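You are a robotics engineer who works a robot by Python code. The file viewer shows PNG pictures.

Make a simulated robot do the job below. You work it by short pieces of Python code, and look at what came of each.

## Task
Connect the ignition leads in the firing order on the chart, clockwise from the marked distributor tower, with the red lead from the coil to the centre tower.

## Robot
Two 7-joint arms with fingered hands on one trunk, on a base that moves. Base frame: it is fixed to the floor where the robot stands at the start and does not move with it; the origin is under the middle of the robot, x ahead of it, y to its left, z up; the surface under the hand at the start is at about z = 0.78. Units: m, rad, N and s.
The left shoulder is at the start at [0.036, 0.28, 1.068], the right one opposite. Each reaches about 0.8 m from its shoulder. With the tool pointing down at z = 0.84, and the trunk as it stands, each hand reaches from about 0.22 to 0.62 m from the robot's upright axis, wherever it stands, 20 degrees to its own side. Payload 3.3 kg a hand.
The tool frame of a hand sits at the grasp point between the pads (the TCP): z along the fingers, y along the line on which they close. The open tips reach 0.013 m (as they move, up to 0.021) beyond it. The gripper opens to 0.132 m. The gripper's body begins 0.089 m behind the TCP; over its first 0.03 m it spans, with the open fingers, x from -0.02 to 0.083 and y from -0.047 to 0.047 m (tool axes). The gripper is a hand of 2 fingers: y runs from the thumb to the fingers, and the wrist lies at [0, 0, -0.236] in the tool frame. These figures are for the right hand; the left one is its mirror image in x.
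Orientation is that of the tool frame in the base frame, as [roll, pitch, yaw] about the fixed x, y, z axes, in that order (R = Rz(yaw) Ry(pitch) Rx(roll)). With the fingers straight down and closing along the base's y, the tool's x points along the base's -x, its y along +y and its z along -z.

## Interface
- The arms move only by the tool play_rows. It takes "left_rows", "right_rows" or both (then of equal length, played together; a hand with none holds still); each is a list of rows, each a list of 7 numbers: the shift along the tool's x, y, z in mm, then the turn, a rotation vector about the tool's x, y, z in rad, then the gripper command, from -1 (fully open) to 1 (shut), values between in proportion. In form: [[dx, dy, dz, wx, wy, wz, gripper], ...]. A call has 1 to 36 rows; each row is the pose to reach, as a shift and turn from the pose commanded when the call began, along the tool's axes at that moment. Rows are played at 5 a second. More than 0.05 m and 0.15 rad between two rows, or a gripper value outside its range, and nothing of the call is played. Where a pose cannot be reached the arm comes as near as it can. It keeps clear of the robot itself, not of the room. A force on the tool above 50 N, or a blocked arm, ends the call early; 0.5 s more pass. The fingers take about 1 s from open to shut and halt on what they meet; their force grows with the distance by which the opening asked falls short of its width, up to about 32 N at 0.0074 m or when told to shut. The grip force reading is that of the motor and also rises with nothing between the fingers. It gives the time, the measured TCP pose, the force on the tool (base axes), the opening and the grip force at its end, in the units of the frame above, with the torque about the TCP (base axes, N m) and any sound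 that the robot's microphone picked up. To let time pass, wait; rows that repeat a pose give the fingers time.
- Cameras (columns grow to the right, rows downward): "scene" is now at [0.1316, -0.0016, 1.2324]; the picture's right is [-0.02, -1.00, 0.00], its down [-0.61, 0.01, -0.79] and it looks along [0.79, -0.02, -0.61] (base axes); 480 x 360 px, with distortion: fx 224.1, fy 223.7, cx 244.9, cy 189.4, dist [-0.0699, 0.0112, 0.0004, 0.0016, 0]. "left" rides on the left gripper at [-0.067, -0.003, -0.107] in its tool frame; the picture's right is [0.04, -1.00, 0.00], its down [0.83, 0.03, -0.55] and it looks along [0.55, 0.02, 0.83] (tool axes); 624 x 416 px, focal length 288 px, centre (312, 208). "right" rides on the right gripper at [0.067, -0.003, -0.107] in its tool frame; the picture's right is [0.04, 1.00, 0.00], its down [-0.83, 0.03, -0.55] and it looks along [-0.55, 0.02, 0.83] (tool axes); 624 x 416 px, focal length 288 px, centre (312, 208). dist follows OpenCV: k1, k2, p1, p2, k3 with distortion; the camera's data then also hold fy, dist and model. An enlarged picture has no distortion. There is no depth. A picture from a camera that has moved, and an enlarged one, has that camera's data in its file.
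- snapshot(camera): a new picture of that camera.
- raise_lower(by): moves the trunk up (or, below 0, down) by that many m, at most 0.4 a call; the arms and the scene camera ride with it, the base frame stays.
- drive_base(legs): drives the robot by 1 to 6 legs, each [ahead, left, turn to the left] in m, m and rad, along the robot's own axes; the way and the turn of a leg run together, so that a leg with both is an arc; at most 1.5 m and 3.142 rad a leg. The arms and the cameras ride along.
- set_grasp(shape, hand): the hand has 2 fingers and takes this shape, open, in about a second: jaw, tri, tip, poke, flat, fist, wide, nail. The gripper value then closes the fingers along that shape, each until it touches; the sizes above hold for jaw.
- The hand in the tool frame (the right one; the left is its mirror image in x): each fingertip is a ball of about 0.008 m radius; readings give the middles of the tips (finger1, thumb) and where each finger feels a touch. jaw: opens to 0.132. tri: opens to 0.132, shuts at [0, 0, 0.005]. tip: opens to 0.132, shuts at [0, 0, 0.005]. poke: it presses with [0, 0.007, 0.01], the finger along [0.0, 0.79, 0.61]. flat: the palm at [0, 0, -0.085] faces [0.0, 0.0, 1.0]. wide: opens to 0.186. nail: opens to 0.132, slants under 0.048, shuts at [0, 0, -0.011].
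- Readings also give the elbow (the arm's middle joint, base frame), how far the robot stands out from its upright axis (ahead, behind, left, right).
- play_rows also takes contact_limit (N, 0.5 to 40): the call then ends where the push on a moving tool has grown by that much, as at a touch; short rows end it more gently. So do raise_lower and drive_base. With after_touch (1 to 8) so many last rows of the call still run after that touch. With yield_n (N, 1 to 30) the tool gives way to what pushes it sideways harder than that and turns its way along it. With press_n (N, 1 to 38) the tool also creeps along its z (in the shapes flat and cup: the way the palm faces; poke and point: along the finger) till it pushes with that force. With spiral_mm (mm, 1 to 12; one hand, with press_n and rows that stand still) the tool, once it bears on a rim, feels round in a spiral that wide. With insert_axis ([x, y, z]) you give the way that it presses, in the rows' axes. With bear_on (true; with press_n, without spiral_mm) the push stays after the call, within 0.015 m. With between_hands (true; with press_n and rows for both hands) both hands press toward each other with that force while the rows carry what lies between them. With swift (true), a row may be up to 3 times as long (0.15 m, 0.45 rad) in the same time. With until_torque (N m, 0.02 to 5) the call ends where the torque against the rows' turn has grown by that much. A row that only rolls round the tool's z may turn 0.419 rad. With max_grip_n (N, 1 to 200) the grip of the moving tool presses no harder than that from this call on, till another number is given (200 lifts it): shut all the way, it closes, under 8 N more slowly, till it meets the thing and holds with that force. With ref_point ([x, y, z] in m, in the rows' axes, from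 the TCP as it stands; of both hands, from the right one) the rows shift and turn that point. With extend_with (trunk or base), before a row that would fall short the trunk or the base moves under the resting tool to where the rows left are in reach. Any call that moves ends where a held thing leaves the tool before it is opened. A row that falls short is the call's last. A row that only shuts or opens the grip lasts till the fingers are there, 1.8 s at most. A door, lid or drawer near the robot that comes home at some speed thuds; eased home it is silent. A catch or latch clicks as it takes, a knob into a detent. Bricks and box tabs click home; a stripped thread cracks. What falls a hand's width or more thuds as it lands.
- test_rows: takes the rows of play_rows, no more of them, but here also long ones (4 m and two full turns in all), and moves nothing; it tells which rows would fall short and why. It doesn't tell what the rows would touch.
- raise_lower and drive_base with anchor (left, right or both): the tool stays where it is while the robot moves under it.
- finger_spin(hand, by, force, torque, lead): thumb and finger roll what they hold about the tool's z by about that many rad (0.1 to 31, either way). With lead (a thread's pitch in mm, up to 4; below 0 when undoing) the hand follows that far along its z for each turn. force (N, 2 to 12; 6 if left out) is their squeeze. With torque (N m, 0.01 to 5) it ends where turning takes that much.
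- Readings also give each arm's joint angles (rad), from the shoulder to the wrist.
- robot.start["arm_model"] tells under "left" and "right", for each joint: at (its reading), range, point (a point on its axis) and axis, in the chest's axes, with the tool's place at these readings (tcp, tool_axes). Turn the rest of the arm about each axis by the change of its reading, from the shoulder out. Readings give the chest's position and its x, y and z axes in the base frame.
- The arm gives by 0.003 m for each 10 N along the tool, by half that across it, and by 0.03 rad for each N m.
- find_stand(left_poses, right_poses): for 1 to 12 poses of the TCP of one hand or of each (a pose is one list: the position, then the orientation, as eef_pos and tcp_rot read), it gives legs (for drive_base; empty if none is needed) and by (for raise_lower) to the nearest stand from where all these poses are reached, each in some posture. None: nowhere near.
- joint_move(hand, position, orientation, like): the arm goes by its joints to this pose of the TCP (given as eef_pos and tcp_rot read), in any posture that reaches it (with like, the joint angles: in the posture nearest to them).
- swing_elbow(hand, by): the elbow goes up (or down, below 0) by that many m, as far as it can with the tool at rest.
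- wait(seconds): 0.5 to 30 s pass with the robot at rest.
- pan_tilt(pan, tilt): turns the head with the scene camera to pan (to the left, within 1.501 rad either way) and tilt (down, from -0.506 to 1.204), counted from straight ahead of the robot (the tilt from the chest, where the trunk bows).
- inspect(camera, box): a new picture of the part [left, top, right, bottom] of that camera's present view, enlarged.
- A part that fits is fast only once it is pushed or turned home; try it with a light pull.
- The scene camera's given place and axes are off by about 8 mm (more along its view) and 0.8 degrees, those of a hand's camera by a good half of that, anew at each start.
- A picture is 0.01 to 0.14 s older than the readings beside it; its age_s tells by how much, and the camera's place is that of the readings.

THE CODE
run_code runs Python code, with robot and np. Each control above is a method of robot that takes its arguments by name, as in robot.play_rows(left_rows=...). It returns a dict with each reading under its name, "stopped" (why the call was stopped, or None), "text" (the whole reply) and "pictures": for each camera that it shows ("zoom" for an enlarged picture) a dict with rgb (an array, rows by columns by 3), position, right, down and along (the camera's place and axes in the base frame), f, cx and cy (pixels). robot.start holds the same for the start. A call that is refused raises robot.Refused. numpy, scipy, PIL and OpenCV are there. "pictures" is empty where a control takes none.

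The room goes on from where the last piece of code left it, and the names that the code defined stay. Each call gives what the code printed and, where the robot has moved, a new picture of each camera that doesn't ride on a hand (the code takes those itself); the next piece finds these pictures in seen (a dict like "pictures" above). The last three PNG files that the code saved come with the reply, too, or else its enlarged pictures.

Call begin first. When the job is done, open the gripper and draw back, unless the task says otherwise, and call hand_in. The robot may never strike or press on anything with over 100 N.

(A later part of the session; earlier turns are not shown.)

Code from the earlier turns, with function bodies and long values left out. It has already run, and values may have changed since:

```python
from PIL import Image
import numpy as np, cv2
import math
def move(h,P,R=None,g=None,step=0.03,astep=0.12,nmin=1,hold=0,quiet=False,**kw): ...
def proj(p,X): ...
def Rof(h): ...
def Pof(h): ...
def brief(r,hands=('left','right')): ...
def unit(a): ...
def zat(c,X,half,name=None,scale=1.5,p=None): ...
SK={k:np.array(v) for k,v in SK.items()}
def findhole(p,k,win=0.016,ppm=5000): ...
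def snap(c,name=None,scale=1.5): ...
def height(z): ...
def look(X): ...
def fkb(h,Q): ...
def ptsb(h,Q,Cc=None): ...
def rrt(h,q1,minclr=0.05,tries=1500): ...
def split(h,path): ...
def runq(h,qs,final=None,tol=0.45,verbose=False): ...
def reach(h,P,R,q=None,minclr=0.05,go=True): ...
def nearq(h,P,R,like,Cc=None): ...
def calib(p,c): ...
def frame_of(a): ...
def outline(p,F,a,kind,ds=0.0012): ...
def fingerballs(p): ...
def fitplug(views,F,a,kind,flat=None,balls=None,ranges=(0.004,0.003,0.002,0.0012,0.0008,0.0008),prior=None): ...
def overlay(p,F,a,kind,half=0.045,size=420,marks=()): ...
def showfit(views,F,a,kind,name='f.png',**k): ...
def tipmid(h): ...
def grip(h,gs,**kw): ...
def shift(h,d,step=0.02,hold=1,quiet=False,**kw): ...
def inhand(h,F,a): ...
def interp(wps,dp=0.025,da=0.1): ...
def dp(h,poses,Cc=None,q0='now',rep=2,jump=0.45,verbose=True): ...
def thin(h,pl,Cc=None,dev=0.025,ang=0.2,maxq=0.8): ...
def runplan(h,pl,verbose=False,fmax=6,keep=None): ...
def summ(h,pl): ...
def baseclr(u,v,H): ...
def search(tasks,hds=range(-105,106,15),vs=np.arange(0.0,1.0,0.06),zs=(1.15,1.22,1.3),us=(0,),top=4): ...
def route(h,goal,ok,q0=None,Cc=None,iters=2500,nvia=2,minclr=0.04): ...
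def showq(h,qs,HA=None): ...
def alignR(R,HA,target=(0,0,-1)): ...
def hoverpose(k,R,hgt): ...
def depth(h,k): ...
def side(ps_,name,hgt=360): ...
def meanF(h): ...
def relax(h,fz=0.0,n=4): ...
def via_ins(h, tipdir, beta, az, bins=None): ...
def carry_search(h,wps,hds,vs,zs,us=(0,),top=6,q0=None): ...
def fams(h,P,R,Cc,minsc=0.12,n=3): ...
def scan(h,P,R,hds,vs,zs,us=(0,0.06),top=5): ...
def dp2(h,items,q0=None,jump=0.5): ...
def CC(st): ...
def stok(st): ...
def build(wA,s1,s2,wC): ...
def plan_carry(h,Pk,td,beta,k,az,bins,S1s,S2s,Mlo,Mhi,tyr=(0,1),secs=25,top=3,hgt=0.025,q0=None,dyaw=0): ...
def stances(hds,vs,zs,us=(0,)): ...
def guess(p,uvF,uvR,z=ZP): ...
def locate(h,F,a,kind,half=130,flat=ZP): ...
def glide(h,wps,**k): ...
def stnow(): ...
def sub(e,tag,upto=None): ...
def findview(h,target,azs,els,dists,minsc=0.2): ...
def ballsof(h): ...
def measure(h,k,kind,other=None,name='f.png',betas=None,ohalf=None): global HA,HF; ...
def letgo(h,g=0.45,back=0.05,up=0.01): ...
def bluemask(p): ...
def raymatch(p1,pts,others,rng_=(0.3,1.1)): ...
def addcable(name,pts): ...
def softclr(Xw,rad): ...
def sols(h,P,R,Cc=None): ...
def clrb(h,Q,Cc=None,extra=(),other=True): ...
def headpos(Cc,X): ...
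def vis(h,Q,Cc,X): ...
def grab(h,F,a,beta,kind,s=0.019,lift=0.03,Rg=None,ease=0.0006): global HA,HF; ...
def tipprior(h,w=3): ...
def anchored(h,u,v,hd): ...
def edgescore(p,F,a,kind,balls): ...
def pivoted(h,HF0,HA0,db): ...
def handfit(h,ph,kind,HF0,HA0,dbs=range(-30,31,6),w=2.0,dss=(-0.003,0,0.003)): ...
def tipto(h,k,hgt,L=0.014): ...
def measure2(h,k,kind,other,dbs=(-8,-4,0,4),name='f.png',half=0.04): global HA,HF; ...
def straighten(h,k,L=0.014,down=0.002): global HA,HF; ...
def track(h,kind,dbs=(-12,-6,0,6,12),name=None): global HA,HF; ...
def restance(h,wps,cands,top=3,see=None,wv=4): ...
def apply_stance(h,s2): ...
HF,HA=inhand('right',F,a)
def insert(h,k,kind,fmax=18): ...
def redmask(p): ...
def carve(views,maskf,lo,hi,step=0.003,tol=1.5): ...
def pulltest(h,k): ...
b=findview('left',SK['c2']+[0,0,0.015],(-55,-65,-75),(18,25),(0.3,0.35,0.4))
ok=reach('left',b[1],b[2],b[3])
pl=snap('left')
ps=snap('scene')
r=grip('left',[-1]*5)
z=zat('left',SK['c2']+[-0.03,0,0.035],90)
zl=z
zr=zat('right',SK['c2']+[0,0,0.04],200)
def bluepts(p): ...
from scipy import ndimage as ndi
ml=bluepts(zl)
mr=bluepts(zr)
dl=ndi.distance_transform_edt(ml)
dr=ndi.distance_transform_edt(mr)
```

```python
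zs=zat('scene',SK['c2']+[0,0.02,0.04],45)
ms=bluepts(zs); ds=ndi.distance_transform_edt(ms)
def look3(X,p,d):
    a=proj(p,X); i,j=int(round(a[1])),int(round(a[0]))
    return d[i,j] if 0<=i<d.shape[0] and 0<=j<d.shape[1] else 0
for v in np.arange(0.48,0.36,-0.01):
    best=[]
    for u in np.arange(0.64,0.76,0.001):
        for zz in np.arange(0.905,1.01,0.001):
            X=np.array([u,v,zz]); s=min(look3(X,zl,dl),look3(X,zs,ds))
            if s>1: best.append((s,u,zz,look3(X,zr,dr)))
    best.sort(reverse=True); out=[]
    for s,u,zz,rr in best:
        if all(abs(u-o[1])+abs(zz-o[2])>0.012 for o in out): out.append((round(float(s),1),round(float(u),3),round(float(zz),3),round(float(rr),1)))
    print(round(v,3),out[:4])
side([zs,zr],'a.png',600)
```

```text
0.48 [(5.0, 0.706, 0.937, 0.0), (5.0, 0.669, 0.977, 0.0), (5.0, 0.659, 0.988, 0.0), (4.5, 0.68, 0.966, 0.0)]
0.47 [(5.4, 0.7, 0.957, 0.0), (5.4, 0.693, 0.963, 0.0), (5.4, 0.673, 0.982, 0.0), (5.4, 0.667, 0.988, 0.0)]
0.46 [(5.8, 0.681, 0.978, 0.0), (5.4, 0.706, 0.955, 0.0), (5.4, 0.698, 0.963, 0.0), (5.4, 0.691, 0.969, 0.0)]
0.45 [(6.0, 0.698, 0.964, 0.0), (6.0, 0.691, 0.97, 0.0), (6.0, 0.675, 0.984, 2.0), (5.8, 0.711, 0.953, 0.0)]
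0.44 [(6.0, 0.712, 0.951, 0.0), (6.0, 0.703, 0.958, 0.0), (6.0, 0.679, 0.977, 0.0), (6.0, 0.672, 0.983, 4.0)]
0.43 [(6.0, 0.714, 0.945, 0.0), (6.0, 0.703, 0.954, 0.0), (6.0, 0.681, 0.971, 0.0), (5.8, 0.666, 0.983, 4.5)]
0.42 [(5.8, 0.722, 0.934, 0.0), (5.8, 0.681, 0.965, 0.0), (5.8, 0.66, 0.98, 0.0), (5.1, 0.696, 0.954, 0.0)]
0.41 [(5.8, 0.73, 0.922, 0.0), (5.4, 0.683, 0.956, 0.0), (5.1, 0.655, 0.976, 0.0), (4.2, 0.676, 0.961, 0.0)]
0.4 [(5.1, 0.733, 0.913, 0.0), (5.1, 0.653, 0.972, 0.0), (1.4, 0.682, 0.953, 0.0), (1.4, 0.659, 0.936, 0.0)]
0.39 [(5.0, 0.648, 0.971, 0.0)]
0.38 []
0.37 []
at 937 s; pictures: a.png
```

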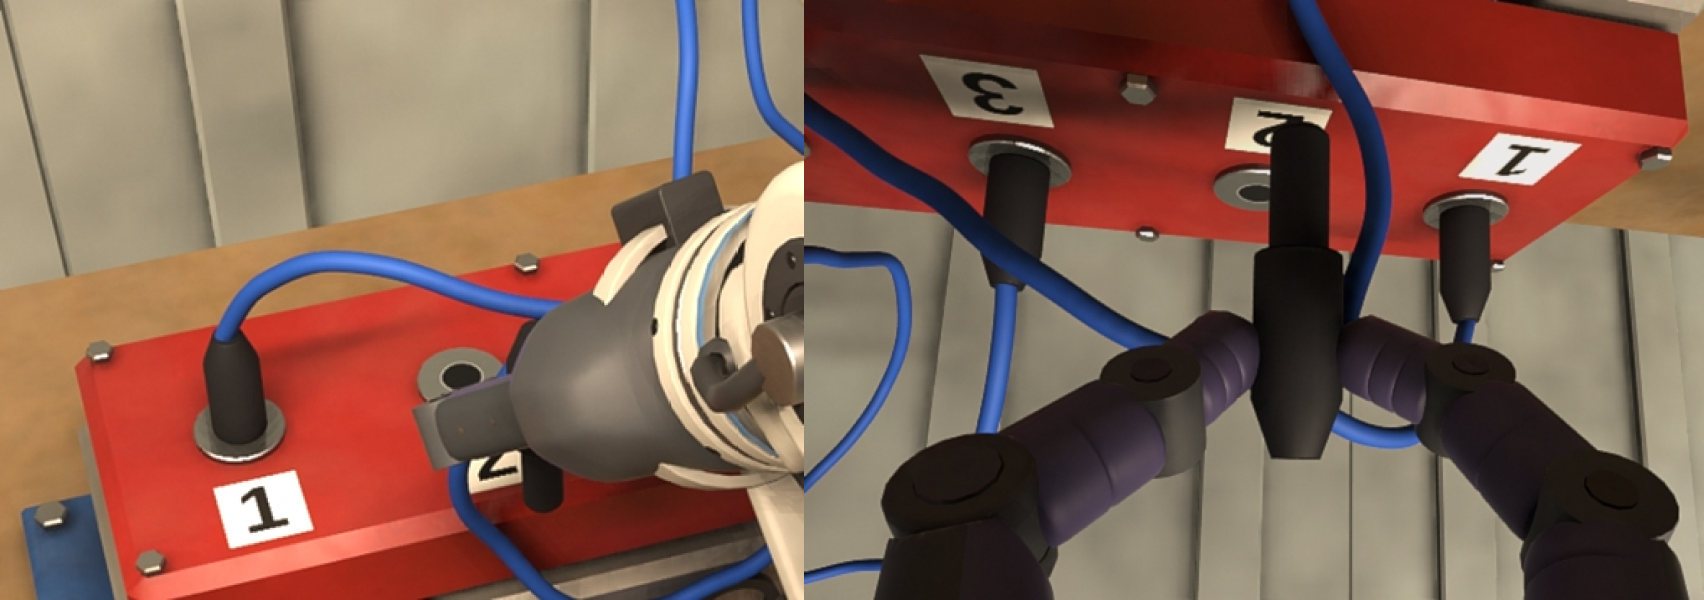

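```python
h='right'
P,R=hoverpose('c2',Rof(h),0.027+0.012); print(P,R[:,2])
r=move(h,P+[-0.089,0,0],R,step=0.005,astep=0.03,contact_limit=4,hold=1)
r=move(h,P+[-0.045,0,0],R,step=0.005,contact_limit=4,hold=1)
zl=zat('left',SK['c2']+[-0.03,0,0.04],80); zr=zat('right',tipmid(h)+[0,0,-0.01],200)
side([Image.fromarray(zl['rgb'][::-1,::-1].copy()),Image.fromarray(zr['rgb'][::-1,::-1].copy())],'a.png',560) if False else None
def up2(ps,name,hh=560):
    ims=[Image.fromarray(p['rgb'][::-1,::-1].copy()) for p in ps]; ims=[i.resize((i.width*hh//i.height,hh)) for i in ims]
    Image.fromarray(np.hstack([np.array(i) for i in ims])).save(name)
up2([zl,zr],'a.png')
```

```text
[0.69775945 0.40102734 0.9591633 ] [ 0.72532065  0.13546136 -0.67495198]
t=938.8 stopped=None
 right P [0.6091 0.4009 0.9597] z [ 0.728  0.134 -0.672] y [-0.173  0.985  0.01 ] F [ 0.2 -0.1 -0.7] T [-0.02  0.01  0.01] open 0.0163 gf 14.6
    q [1.792, 0.449, -2.173, 2.142, -0.965, -0.939, 1.484] elb [0.45 0.19 1.29]
  >> right_touch: [[-0.0005, 0.0083, 0.0041], [0.0002, -0.0083, 0.0039]]
  >> right joints allow a turn about the tool's z of: [1.571, -4.712]
t=941.2 stopped=None
 right P [0.6498 0.3995 0.9584] z [ 0.728  0.133 -0.673] y [-0.172  0.985  0.008] F [ 0.2 -0.2  0.4] T [-0.02  0.    0.02] open 0.0163 gf 14.2
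    q [1.778, 0.497, -2.164, 1.976, -0.771, -0.831, 1.21] elb [0.44 0.18 1.29]
  >> right_touch: [[0.0002, 0.0091, 0.0043], [0.0004, -0.0083, 0.0035]]
  >> right joints allow a turn about the tool's z of: [5.585, -4.363]
at 942 s; pictures: scene, a.png
```

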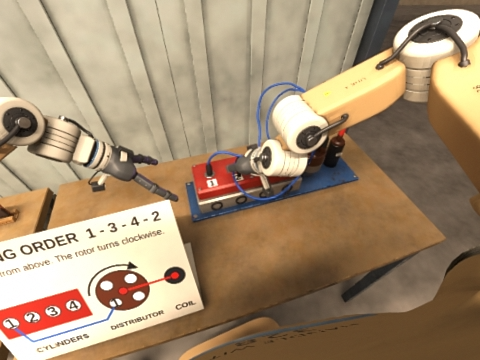

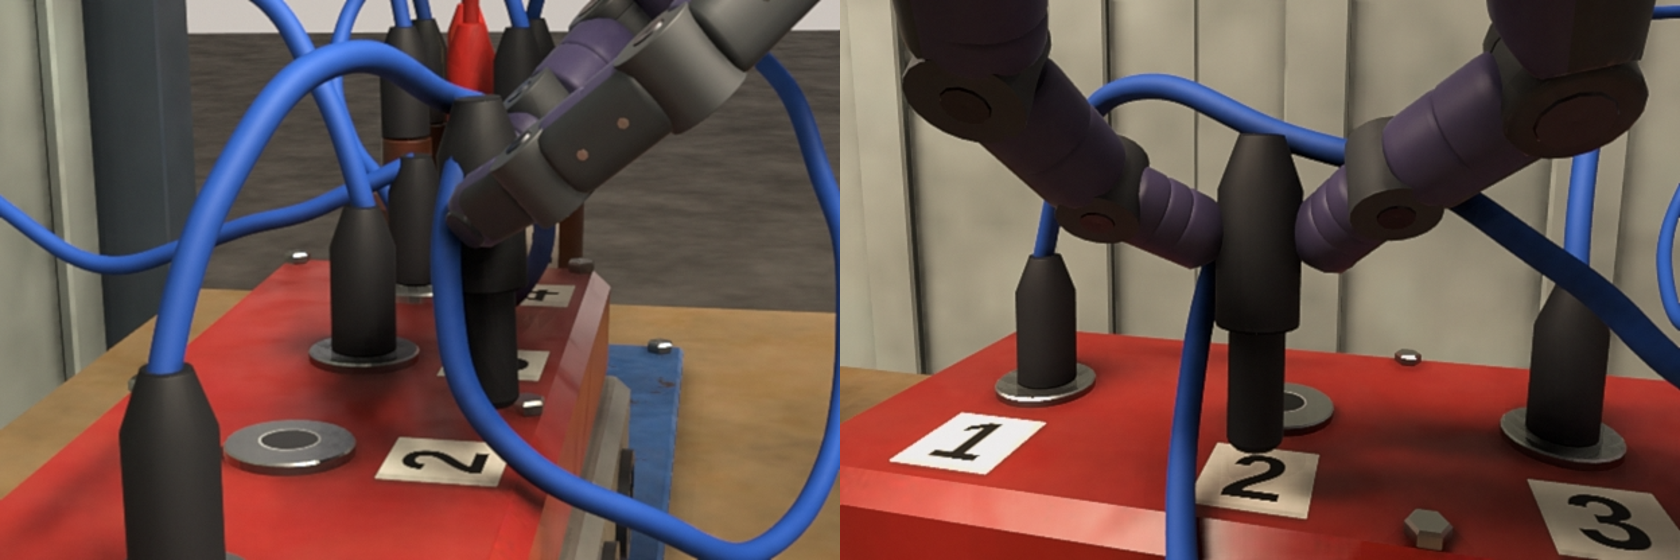

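```python
r=shift(h,tipto(h,'c2',0.012,0.027),step=0.004,contact_limit=4,hold=2)
zl=zat('left',SK['c2']+[-0.02,0,0.04],80); zr=zat('right',tipmid(h)+[0,0,-0.01],200); up2([zl,zr],'a.png')
measure2('right','c2','nose','left',dbs=(-8,-4,0,4));
```

```text
t=945.3 stopped=None
 right P [0.7002 0.4018 0.9587] z [ 0.725  0.132 -0.676] y [-0.173  0.985  0.008] F [-0.3  0.   0.1] T [-0.02  0.01  0.02] open 0.0162 gf 14.5
    q [1.752, 0.471, -2.173, 1.758, -0.634, -0.695, 1.035] elb [0.44 0.19 1.28]
  >> right_touch: [[0.0002, 0.0088, 0.0041], [-0.001, -0.0088, 0.004]]
  >> right joints allow a turn about the tool's z of: [5.061, -4.189]
[(0.95, 33.8), (0.95, 33.9), (0.94, 34.2), (0.94, 34.1)]
hand: tip [-4.3 -0.3 13.4] [-0.148 -0.021 -0.989]
hole left (array([2.1, 0.2, 0. ]), 0.8)
other: tip [-2.2  0.4 12.8] [-0.083 -0.    -0.997] 0.75
both: tip [-2.2  0.  12.4] [-0.082 -0.01  -0.997] [0.2, 0.2]
in hand: F [16.6 -0.3 16.4] axis [ 0.791 -0.004  0.612] beta 37.7 tips at s=-20.3 off [-0.3 -0.4  0.3]
at 946 s; pictures: scene, a.png, f.png
```

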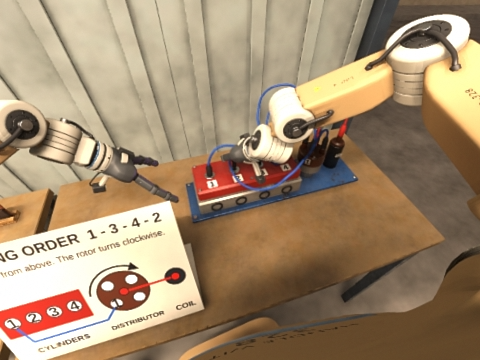

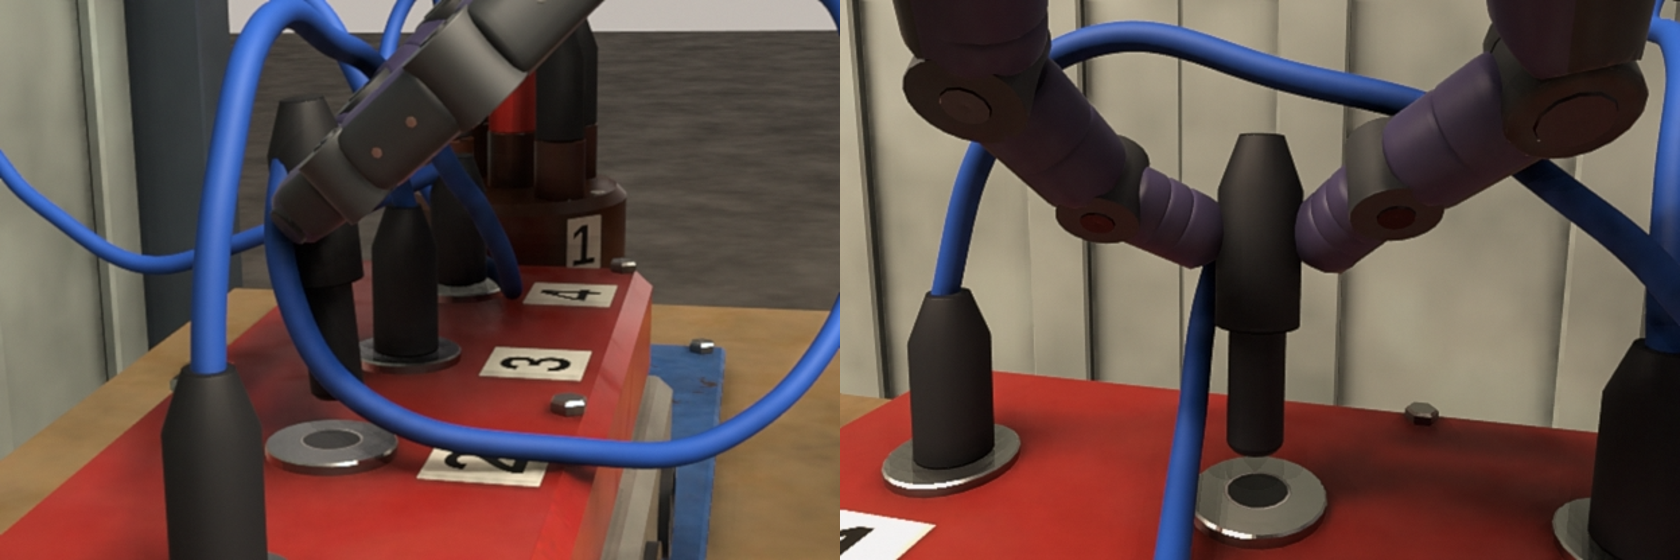

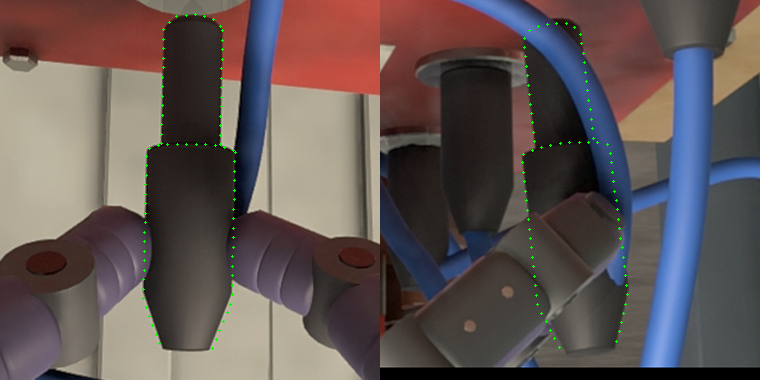

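```python
P,R=hoverpose('c2',Rof(h),0.027+0.008)
r=move(h,P,R,step=0.002,astep=0.02,contact_limit=4,hold=2)
zl=zat('left',SK['c2']+[-0.01,0,0.03],60); zr=zat('right',SK['c2']+[0,0,0.02],130); up2([zl,zr],'a.png')
F1,a1,views=measure2('right','c2','nose','left',dbs=(-8,-4,0,4));
o=findhole(zr,'c2')[0]; print('hole hand',None if o is None else (((o[0]-SK['c2'])*1000).round(1),o[2]))
```

```text
t=947.5 stopped=None
 right P [0.6978 0.4019 0.9538] z [ 0.776  0.139 -0.615] y [-0.172  0.985  0.005] F [ 0.6 -1.   0.3] T [0.01 0.01 0.  ] open 0.0151 gf 14.6
    q [1.677, 0.511, -2.15, 1.791, -0.538, -0.834, 0.932] elb [0.44 0.18 1.26]
  >> right_touch: [[0.0, 0.009, 0.0037], [0.0008, -0.0094, 0.0044]]
  >> right joints allow a turn about the tool's z of: [4.887, -4.189]
[(0.99, 33.9), (0.99, 33.9), (0.99, 33.9), (0.99, 33.9)]
hand: tip [-3.7  0.6  8.4] [-0.07  -0.013 -0.997]
hole left (array([2.6, 0.5, 0. ]), 0.47)
other: tip [-4.3  0.4  8.7] [-0.125 -0.029 -0.992] 0.69
both: tip [-4.4  0.5  8.8] [-0.127 -0.024 -0.992] [0.0, 0.0]
in hand: F [16.   0.  15.6] axis [ 0.861 -0.008  0.509] beta 30.6 tips at s=-19.5 off [ 0.8 -0.5 -1.3]
hole hand (array([0.2, 0.2, 0. ]), np.float32(0.7026696))
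at 948 s; pictures: scene, a.png, f.png
```

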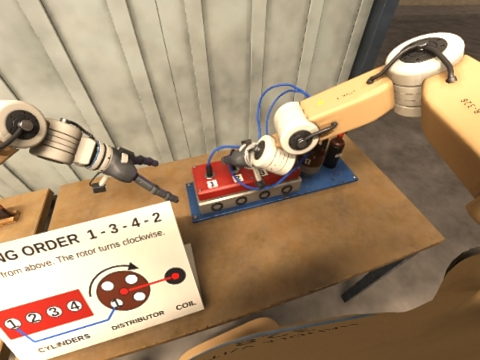

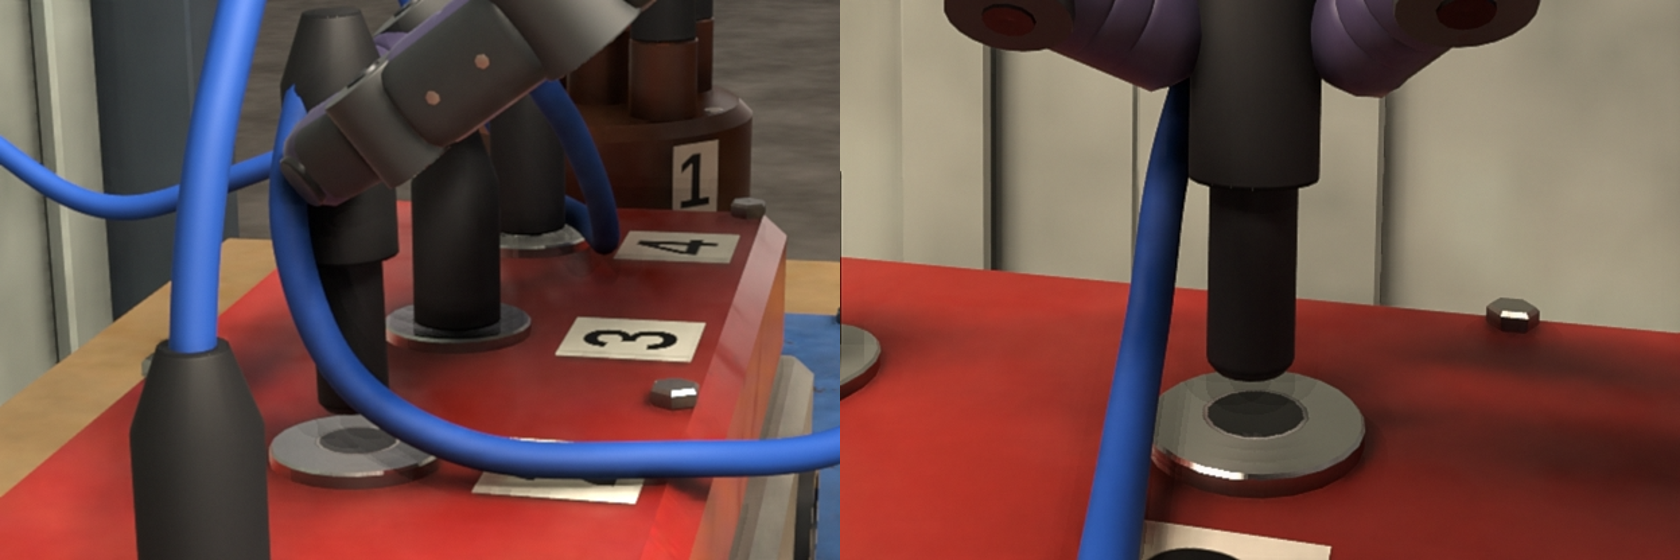

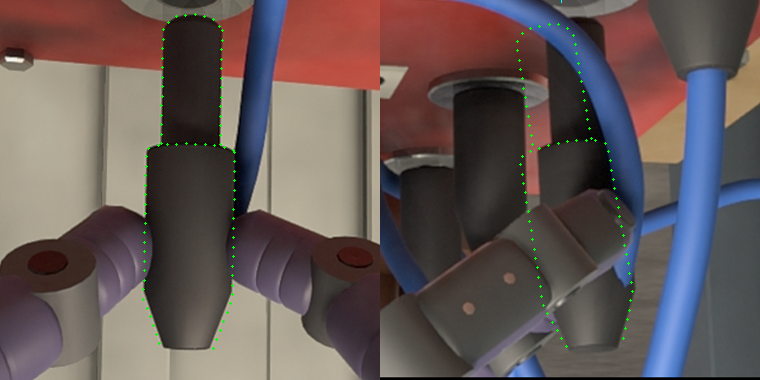

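```python
HF=np.array([16.6,-0.3,16.4])/1000; HA=unit(np.array([0.791,-0.004,0.612]))
print(depth(h,'c2'), Rof(h)@HA)
shift(h,[-0.0003,-0.0005,-0.003],step=0.001,contact_limit=4,hold=1,quiet=True); print(depth(h,'c2'))
r=shift(h,[0,0,-0.014],step=0.001,contact_limit=5,hold=0); print(depth(h,'c2'))
zl=zat('left',SK['c2']+[-0.01,0,0.03],60); zr=zat('right',SK['c2']+[0,0,0.02],130); up2([zl,zr],'a.png')
```

```text
[-0.6  0.9 34.6] [-0.00464098  0.00174008 -0.99998772]
[-0.4  1.1 31.7]
t=952.7 stopped=None
 right P [0.6981 0.4021 0.9364] z [ 0.777  0.138 -0.615] y [-0.171  0.985  0.005] F [ 0.6 -0.9  2.2] T [-0.06  0.05 -0.01] open 0.0153 gf 25.8
    q [1.639, 0.503, -2.175, 1.763, -0.468, -0.85, 0.888] elb [0.44 0.18 1.26]
  >> right_touch: [[-0.0005, 0.0092, 0.004], [-0.0004, -0.0086, 0.0046]]
  >> right joints allow a turn about the tool's z of: [4.887, -4.189]
[-0.2  0.9 17.2]
at 953 s; pictures: scene, a.png
```

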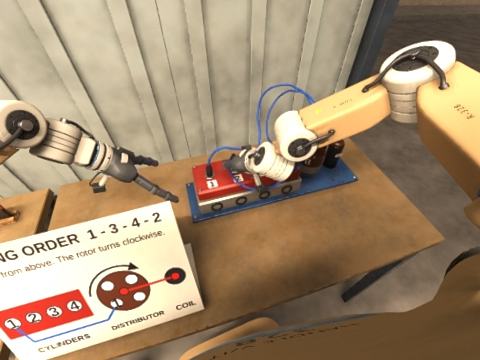

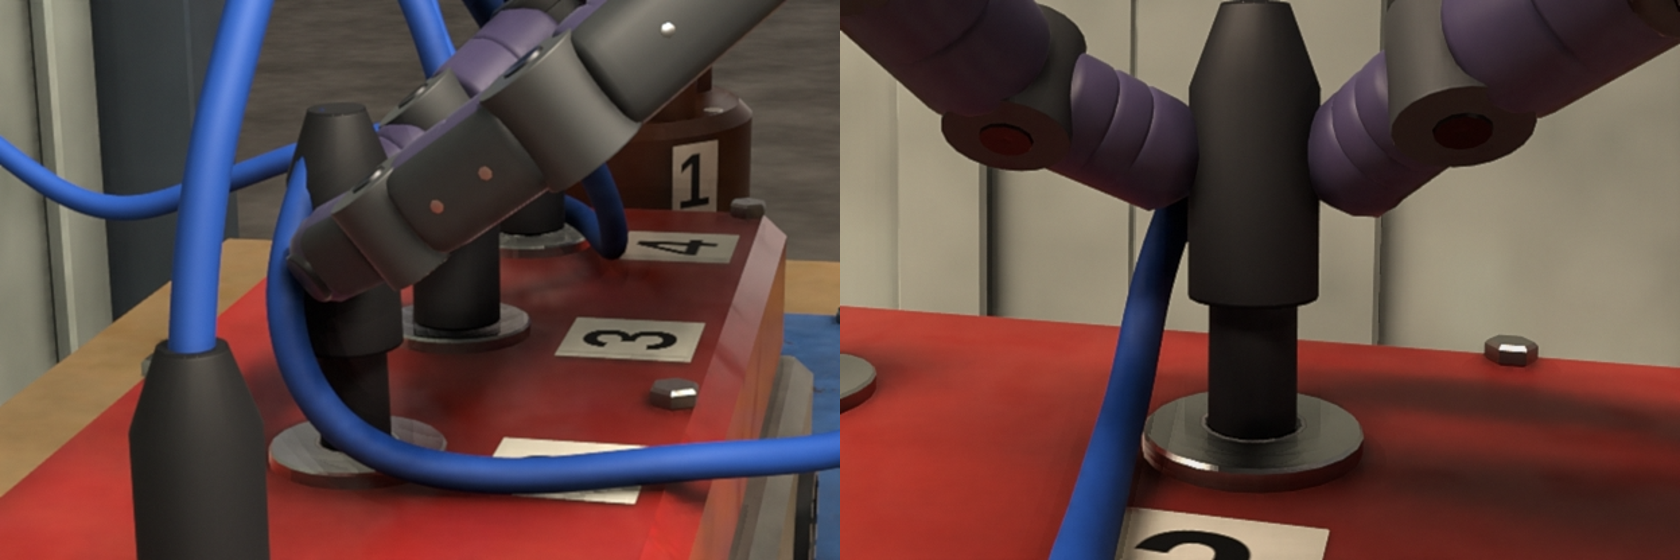

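```python
r=shift(h,[0,0,-0.0235],step=0.001,contact_limit=16,hold=0); print(depth(h,'c2'), 'snap' in r['text'])
zl=zat('left',SK['c2']+[-0.01,0,0.03],60); zr=zat('right',SK['c2']+[0,0,0.02],130); up2([zl,zr],'a.png')
```

```text
t=956.9 stopped=stopped in row 18 (right hand): the force on the tool changed by as much as was asked; the commanded pose now lies on the row's line, as far along as the tool got
 right P [0.6975 0.4005 0.9273] z [ 0.78   0.142 -0.61 ] y [-0.171  0.985  0.01 ] F [-0.8 -1.   4.3] T [-0.02  0.   -0.02] open 0.0157 gf 31.9
    q [1.555, 0.525, -2.135, 1.731, -0.389, -0.873, 0.78] elb [0.44 0.17 1.24]
  >> right_touch: [[-0.0004, 0.0096, 0.0049], [-0.0004, -0.0093, 0.0024]]
  >> right joints allow a turn about the tool's z of: [4.712, -4.189]
  >> stopped in row 18 (right hand): the force on the tool changed by as much as was asked; the commanded pose now lies on the row's line, as far along as the tool got
[-0.7 -0.5  8.1] False
at 957 s; pictures: scene, a.png
```

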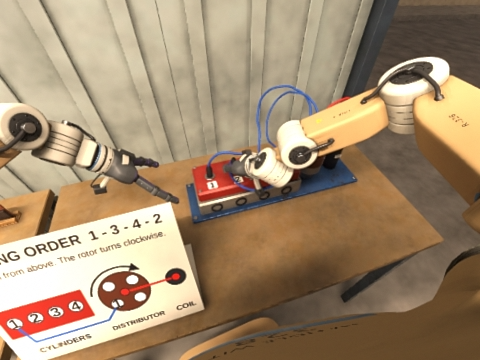

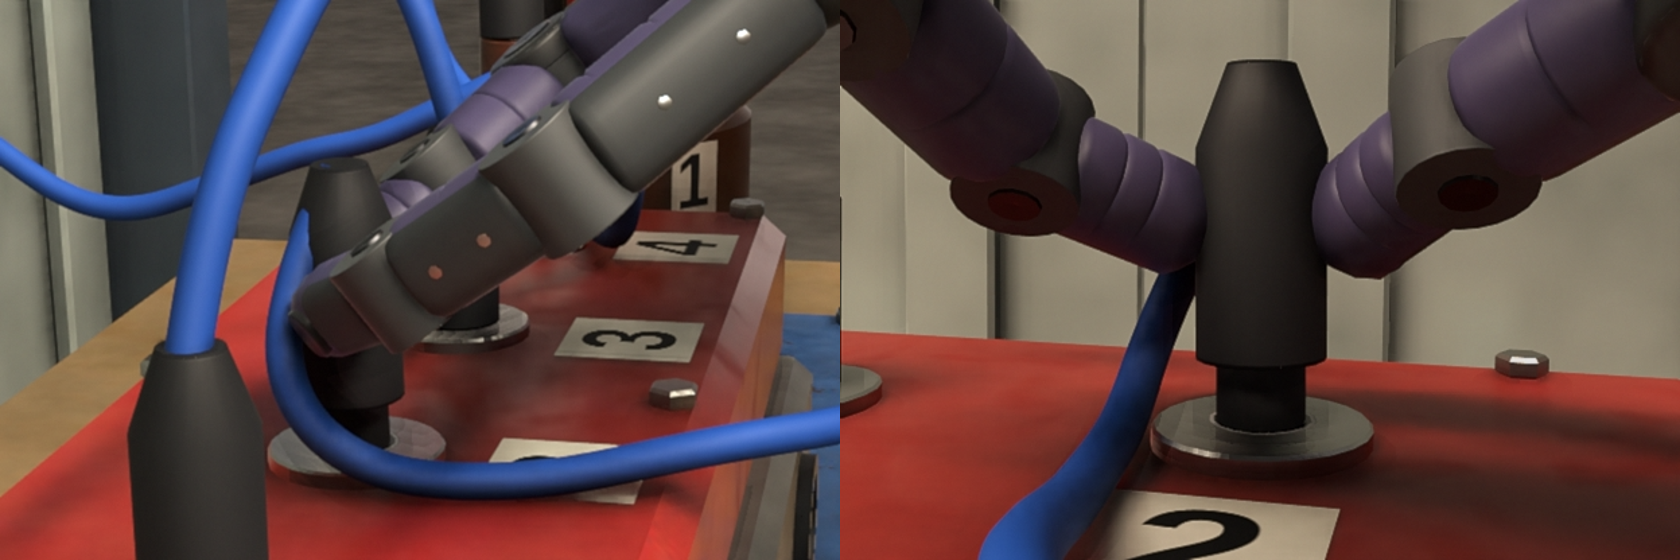

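```python
print(r['text'][:900]); print(meanF(h).round(1))
shift(h,[-0.001,0,0],step=0.0005,hold=1,quiet=True); print(depth(h,'c2'),meanF(h).round(1))
for i in range(5):
    r=shift(h,[0,0,-0.0015],step=0.00075,hold=1,quiet=True,contact_limit=10); print(depth(h,'c2'),bool(r['stopped']),'snap' in r['text'],meanF(h).round(1), r.get('right_touch'))
    if meanF(h)[2]>14: break
zl=zat('left',SK['c2']+[-0.01,0,0.03],60); zr=zat('right',SK['c2']+[0,0,0.02],130); up2([zl,zr],'a.png')
```

```text
time: 956.9
left_eef_pos: [0.7913, 0.3973, 0.9772]
left_tcp_rot: [3.137, -0.673, -1.599]
left_wrist_force: [-0.9, 0.4, 0.4]
left_ft_torque: [0.01, 0.06, -0.02]
left_opening: 0.1315
left_finger_force: 0.1
left_shape: jaw
left_fingertips: [[-0.0002, 0.0744, 0.0046], [-0.0001, -0.0741, 0.0049]]
left_joint angles: [1.463, 0.161, -1.466, 0.904, -1.03, 0.269, -0.625]
left_elbow: [0.6404, 0.7217, 1.2271]
right_eef_pos: [0.7832, 0.1832, 0.9273]
right_tcp_rot: [3.126, 0.915, 3.01]
right_wrist_force: [-1.0, -0.7, 4.3]
right_ft_torque: [-0.02, 0.01, -0.02]
right_opening: 0.0157
right_finger_force: 31.9
right_shape: jaw
right_fingertips: [[0.0002, 0.0134, 0.0044], [-0.0005, -0.013, 0.0025]]
right_touch: [[-0.0004, 0.0096, 0.0049], [-0.0004, -0.0093, 0.0024]]
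right_joint angles: [1.555, 0.525, -2.135, 1.731, -0.389, -0.873, 0.78]
right_elbow: [0.4725, 0.0379, 1.2378]
right joints allow a turn about t
[-0.3 -1.5  4.4]
[-0.8  0.4  7.6] [ 1.5 -1.2  4. ]
[-1.1  0.6  7.3] False False [ 1.3 -1.8  8.3] [[-0.0005, 0.0101, 0.0029], [0.0, -0.0092, 0.004]]
[-0.7  0.   7.2] False False [ 1.1 -0.9  9.4] [[0.0001, 0.0105, 0.005], [0.0002, -0.0079, 0.0044]]
[-1.2 -0.1  7.2] False False [-0.4 -0.8 12. ] [[0.0001, 0.0094, 0.0036], [-0.0005, -0.0084, 0.0039]]
[-1.4 -0.1  7. ] False False [-0.3 -0.9 13.9] [[-0.0008, 0.0103, 0.0036], [-0.0002, -0.0077, 0.0026]]
[-0.7 -0.6  4.2] False False [ 1.1 -1.5 11.2] [[0.0002, 0.0108, 0.0043], [0.0003, -0.0082, 0.0023]]
at 974 s; pictures: scene, a.png
```

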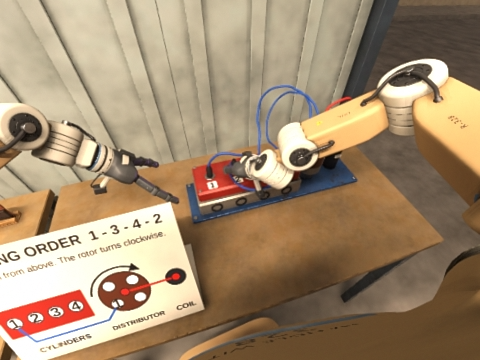

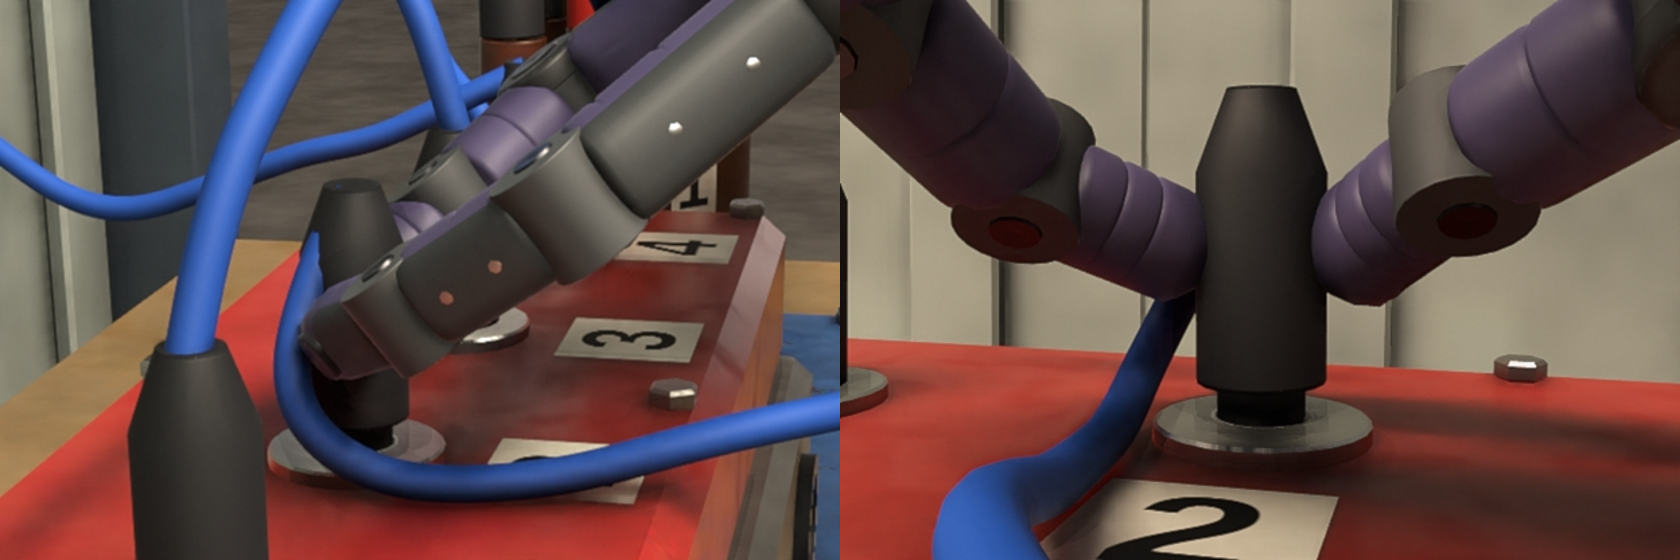

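```python
for i in range(8):
    r=shift(h,[0,0,-0.0015],step=0.00075,hold=1,quiet=True,contact_limit=10); sn='snap' in r['text']; Fm=meanF(h); print(depth(h,'c2'),bool(r['stopped']),sn,Fm.round(1), r.get('right_touch'))
    if sn or Fm[2]>20: break
print([l for l in r['text'].split('\n') if 'snap' in l or 'sound' in l])
zl=zat('left',SK['c2']+[-0.01,0,0.03],60); zr=zat('right',SK['c2']+[0,0,0.02],130); up2([zl,zr],'a.png')
```

```text
[-0.7 -0.2  2.4] False False [ 1.  -1.2 11.1] [[0.0006, 0.0102, 0.0042], [-0.0004, -0.008, 0.0035]]
[-1.8  1.   0.8] False False [ 0.8 -1.4 11.4] [[-0.0004, 0.0101, 0.0041], [0.0001, -0.0093, 0.0032]]
[-1.2  0.  -1.2] False True [ 0.8 -2.3 11.2] [[0.0003, 0.0102, 0.0039], [-0.0004, -0.0099, 0.0035]]
['heard: snap']
at 983 s; pictures: scene, a.png
```

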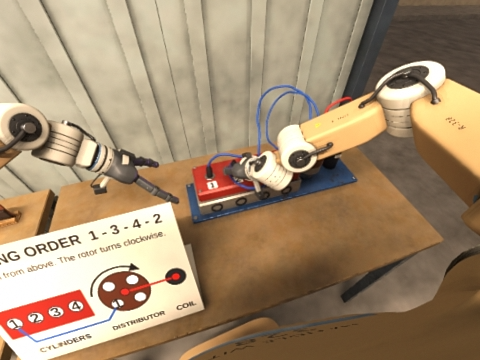

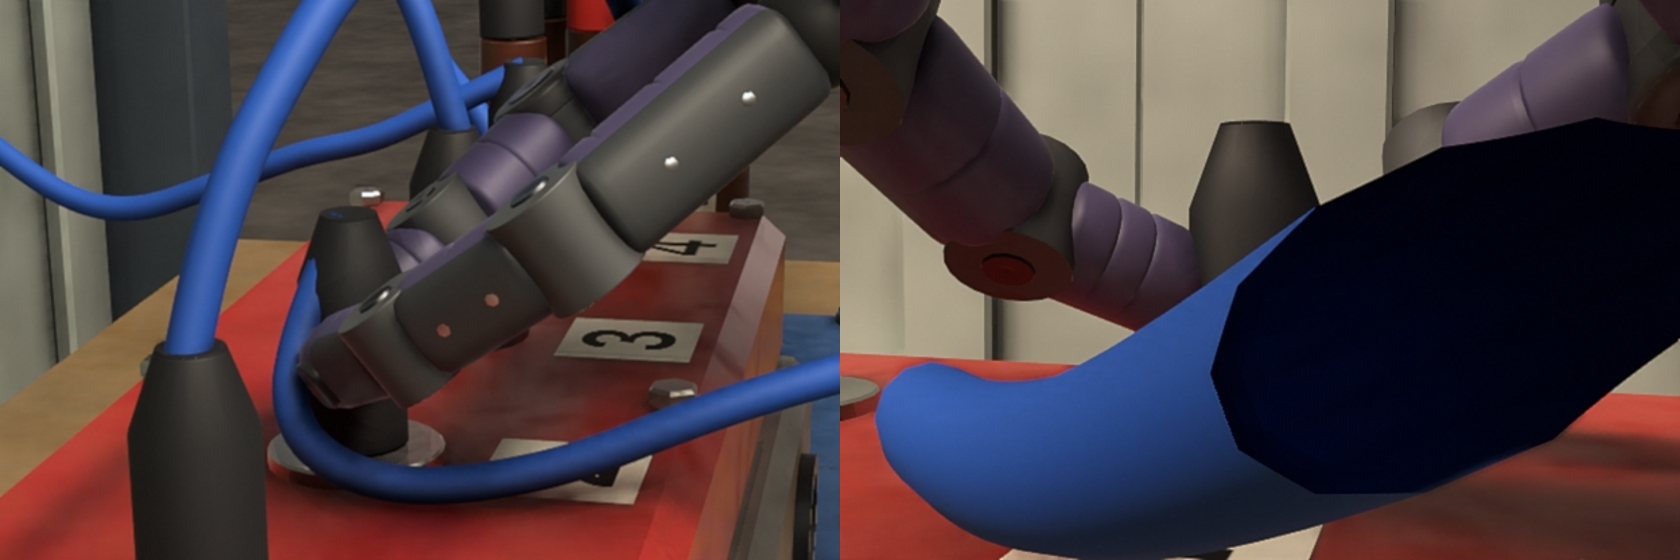

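```python
pulltest(h,'c2')
r=grip(h,[0.75,0.65,0.55,0.5,0.5]); brief(r,(h,))
r=shift(h,[-0.02,-0.0035,0.008],step=0.003,contact_limit=4,hold=2)
zl=zat('left',SK['c2']+[-0.04,0,0.04],110); zr=snap('right'); up2([zl,zr],'a.png')
```

```text
pull 1 [-0.  -0.3 -4.6] [-1.6 -1.   0.3] [-1.4 -1.   0.5] [-0.6 -0.6  0.4]
t=993.6 stopped=None
 right P [0.6963 0.4002 0.92  ] z [ 0.777  0.142 -0.614] y [-0.174  0.985  0.007] F [-1.6 -1.5  1.7] T [ 0.06  0.01 -0.02] open 0.0358 gf 0.0
    q [1.538, 0.527, -2.138, 1.721, -0.367, -0.867, 0.754] elb [0.44 0.17 1.23]
  >> right joints allow a turn about the tool's z of: [4.712, -4.189]
t=996.1 stopped=None
 right P [0.6758 0.3974 0.9249] z [ 0.774  0.146 -0.616] y [-0.179  0.984  0.008] F [ 0.  -0.5 -0.4] T [-0.    0.01  0.04] open 0.0345 gf 0.0
    q [1.546, 0.569, -2.122, 1.829, -0.41, -0.935, 0.78] elb [0.43 0.16 1.24]
  >> right joints allow a turn about the tool's z of: [4.887, -4.189]
at 996 s; pictures: scene, a.png
```

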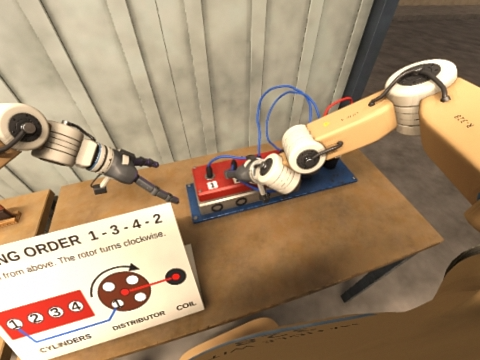

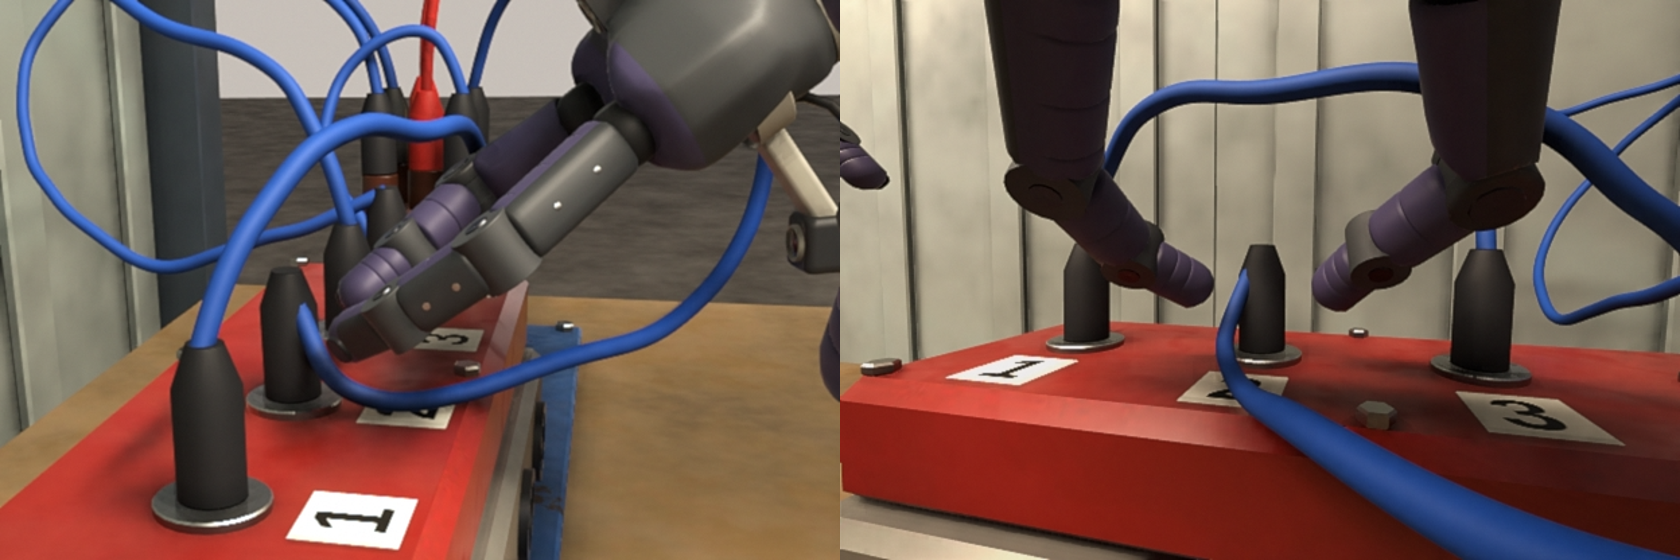

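```python
r=shift(h,[-0.04,-0.007,0.018],step=0.004,contact_limit=4,hold=1)
zl=zat('left',SK['c2']+[-0.06,0,0.05],130)
r=shift(h,[-0.05,-0.007,0.02],step=0.005,contact_limit=4,hold=2)
zl2=zat('left',SK['c2']+[-0.06,0,0.05],130); zr=snap('right'); up2([zl,zl2],'a.png'); up2([zr],'b.png')
```

```text
t=998.9 stopped=None
 right P [0.6359 0.3889 0.944 ] z [ 0.776  0.144 -0.614] y [-0.177  0.984  0.008] F [ 0.   0.  -0.1] T [0.   0.   0.01] open 0.0323 gf 0.0
    q [1.585, 0.632, -2.089, 2.039, -0.581, -1.051, 0.92] elb [0.43 0.15 1.24]
  >> right joints allow a turn about the tool's z of: [5.061, -4.363]
t=1001.7 stopped=None
 right P [0.5877 0.3835 0.965 ] z [ 0.775  0.146 -0.614] y [-0.179  0.984  0.008] F [-0.1  0.1 -0.4] T [ 0.01 -0.01  0.02] open 0.0325 gf 0.1
    q [1.564, 0.592, -1.944, 2.253, -1.19, -1.162, 1.475] elb [0.43 0.16 1.24]
  >> right joints allow a turn about the tool's z of: [5.061, -4.712]
at 1002 s; pictures: scene, a.png, b.png
```

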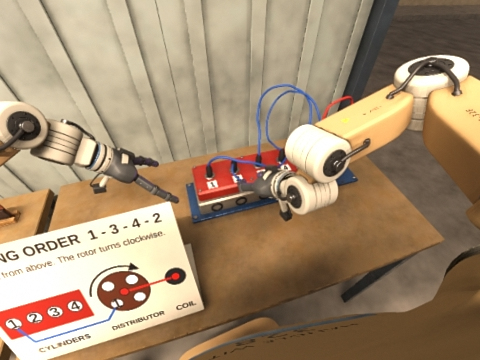

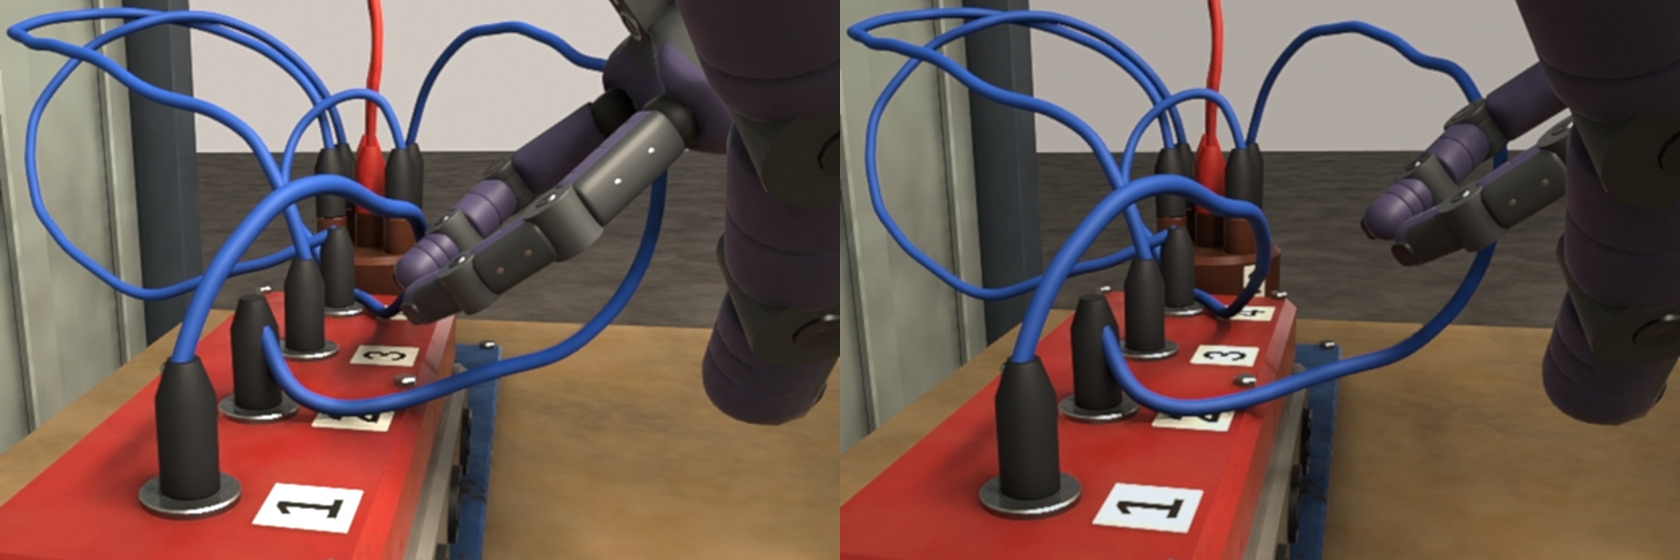

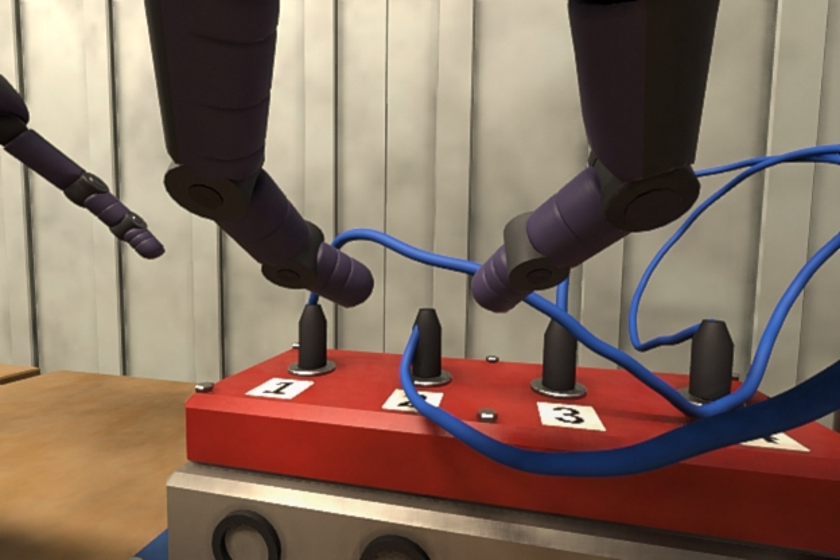

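```python
r=shift(h,[-0.03,0,0.03],step=0.006,contact_limit=4,hold=1)
r=grip(h,[0,-0.5,-1,-1,-1]); brief(r,(h,))
p0=snap('right')
ps=[zat('right',SK[k]+[0,0,0.018],52,p=p0) for k in ('c1','c2','c3','c4')]
def crop(p,k,w=0.035,out=400):
    X=SK[k]+[0,0,0.018]; c=proj(p,X); d=(X-p['position'])@p['along']; s=p['f']*w/d
    im=Image.fromarray(p['rgb']).crop((int(c[0]-s),int(c[1]-s),int(c[0]+s),int(c[1]+s))).resize((out,out),Image.LANCZOS)
    return np.array(im.rotate(180))
Image.fromarray(np.hstack([crop(p,k) for p,k in zip(ps,('c1','c2','c3','c4'))])).save('a.png'); up2([p0],'b.png')
```

```text
t=1004.0 stopped=None
 right P [0.5572 0.383  0.9941] z [ 0.775  0.147 -0.615] y [-0.18   0.984  0.008] F [ 0.  -0.4  0. ] T [ 0.03 -0.01 -0.01] open 0.0325 gf 0.0
    q [1.897, 0.122, -2.377, 2.433, -1.484, -1.082, 2.445] elb [0.45 0.29 1.33]
  >> right joints allow a turn about the tool's z of: [0.524, -5.411]
t=1007.2 stopped=None
 right P [0.5564 0.3842 0.9935] z [ 0.775  0.147 -0.615] y [-0.18   0.984  0.008] F [-0.3  0.4 -0.3] T [ 0.01  0.03 -0.04] open 0.1319 gf 0.0
    q [1.904, 0.089, -2.4, 2.435, -1.484, -1.08, 2.487] elb [0.45 0.29 1.33]
  >> right joints allow a turn about the tool's z of: [0.524, -5.411]
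at 1007 s; pictures: scene, a.png, b.png
```

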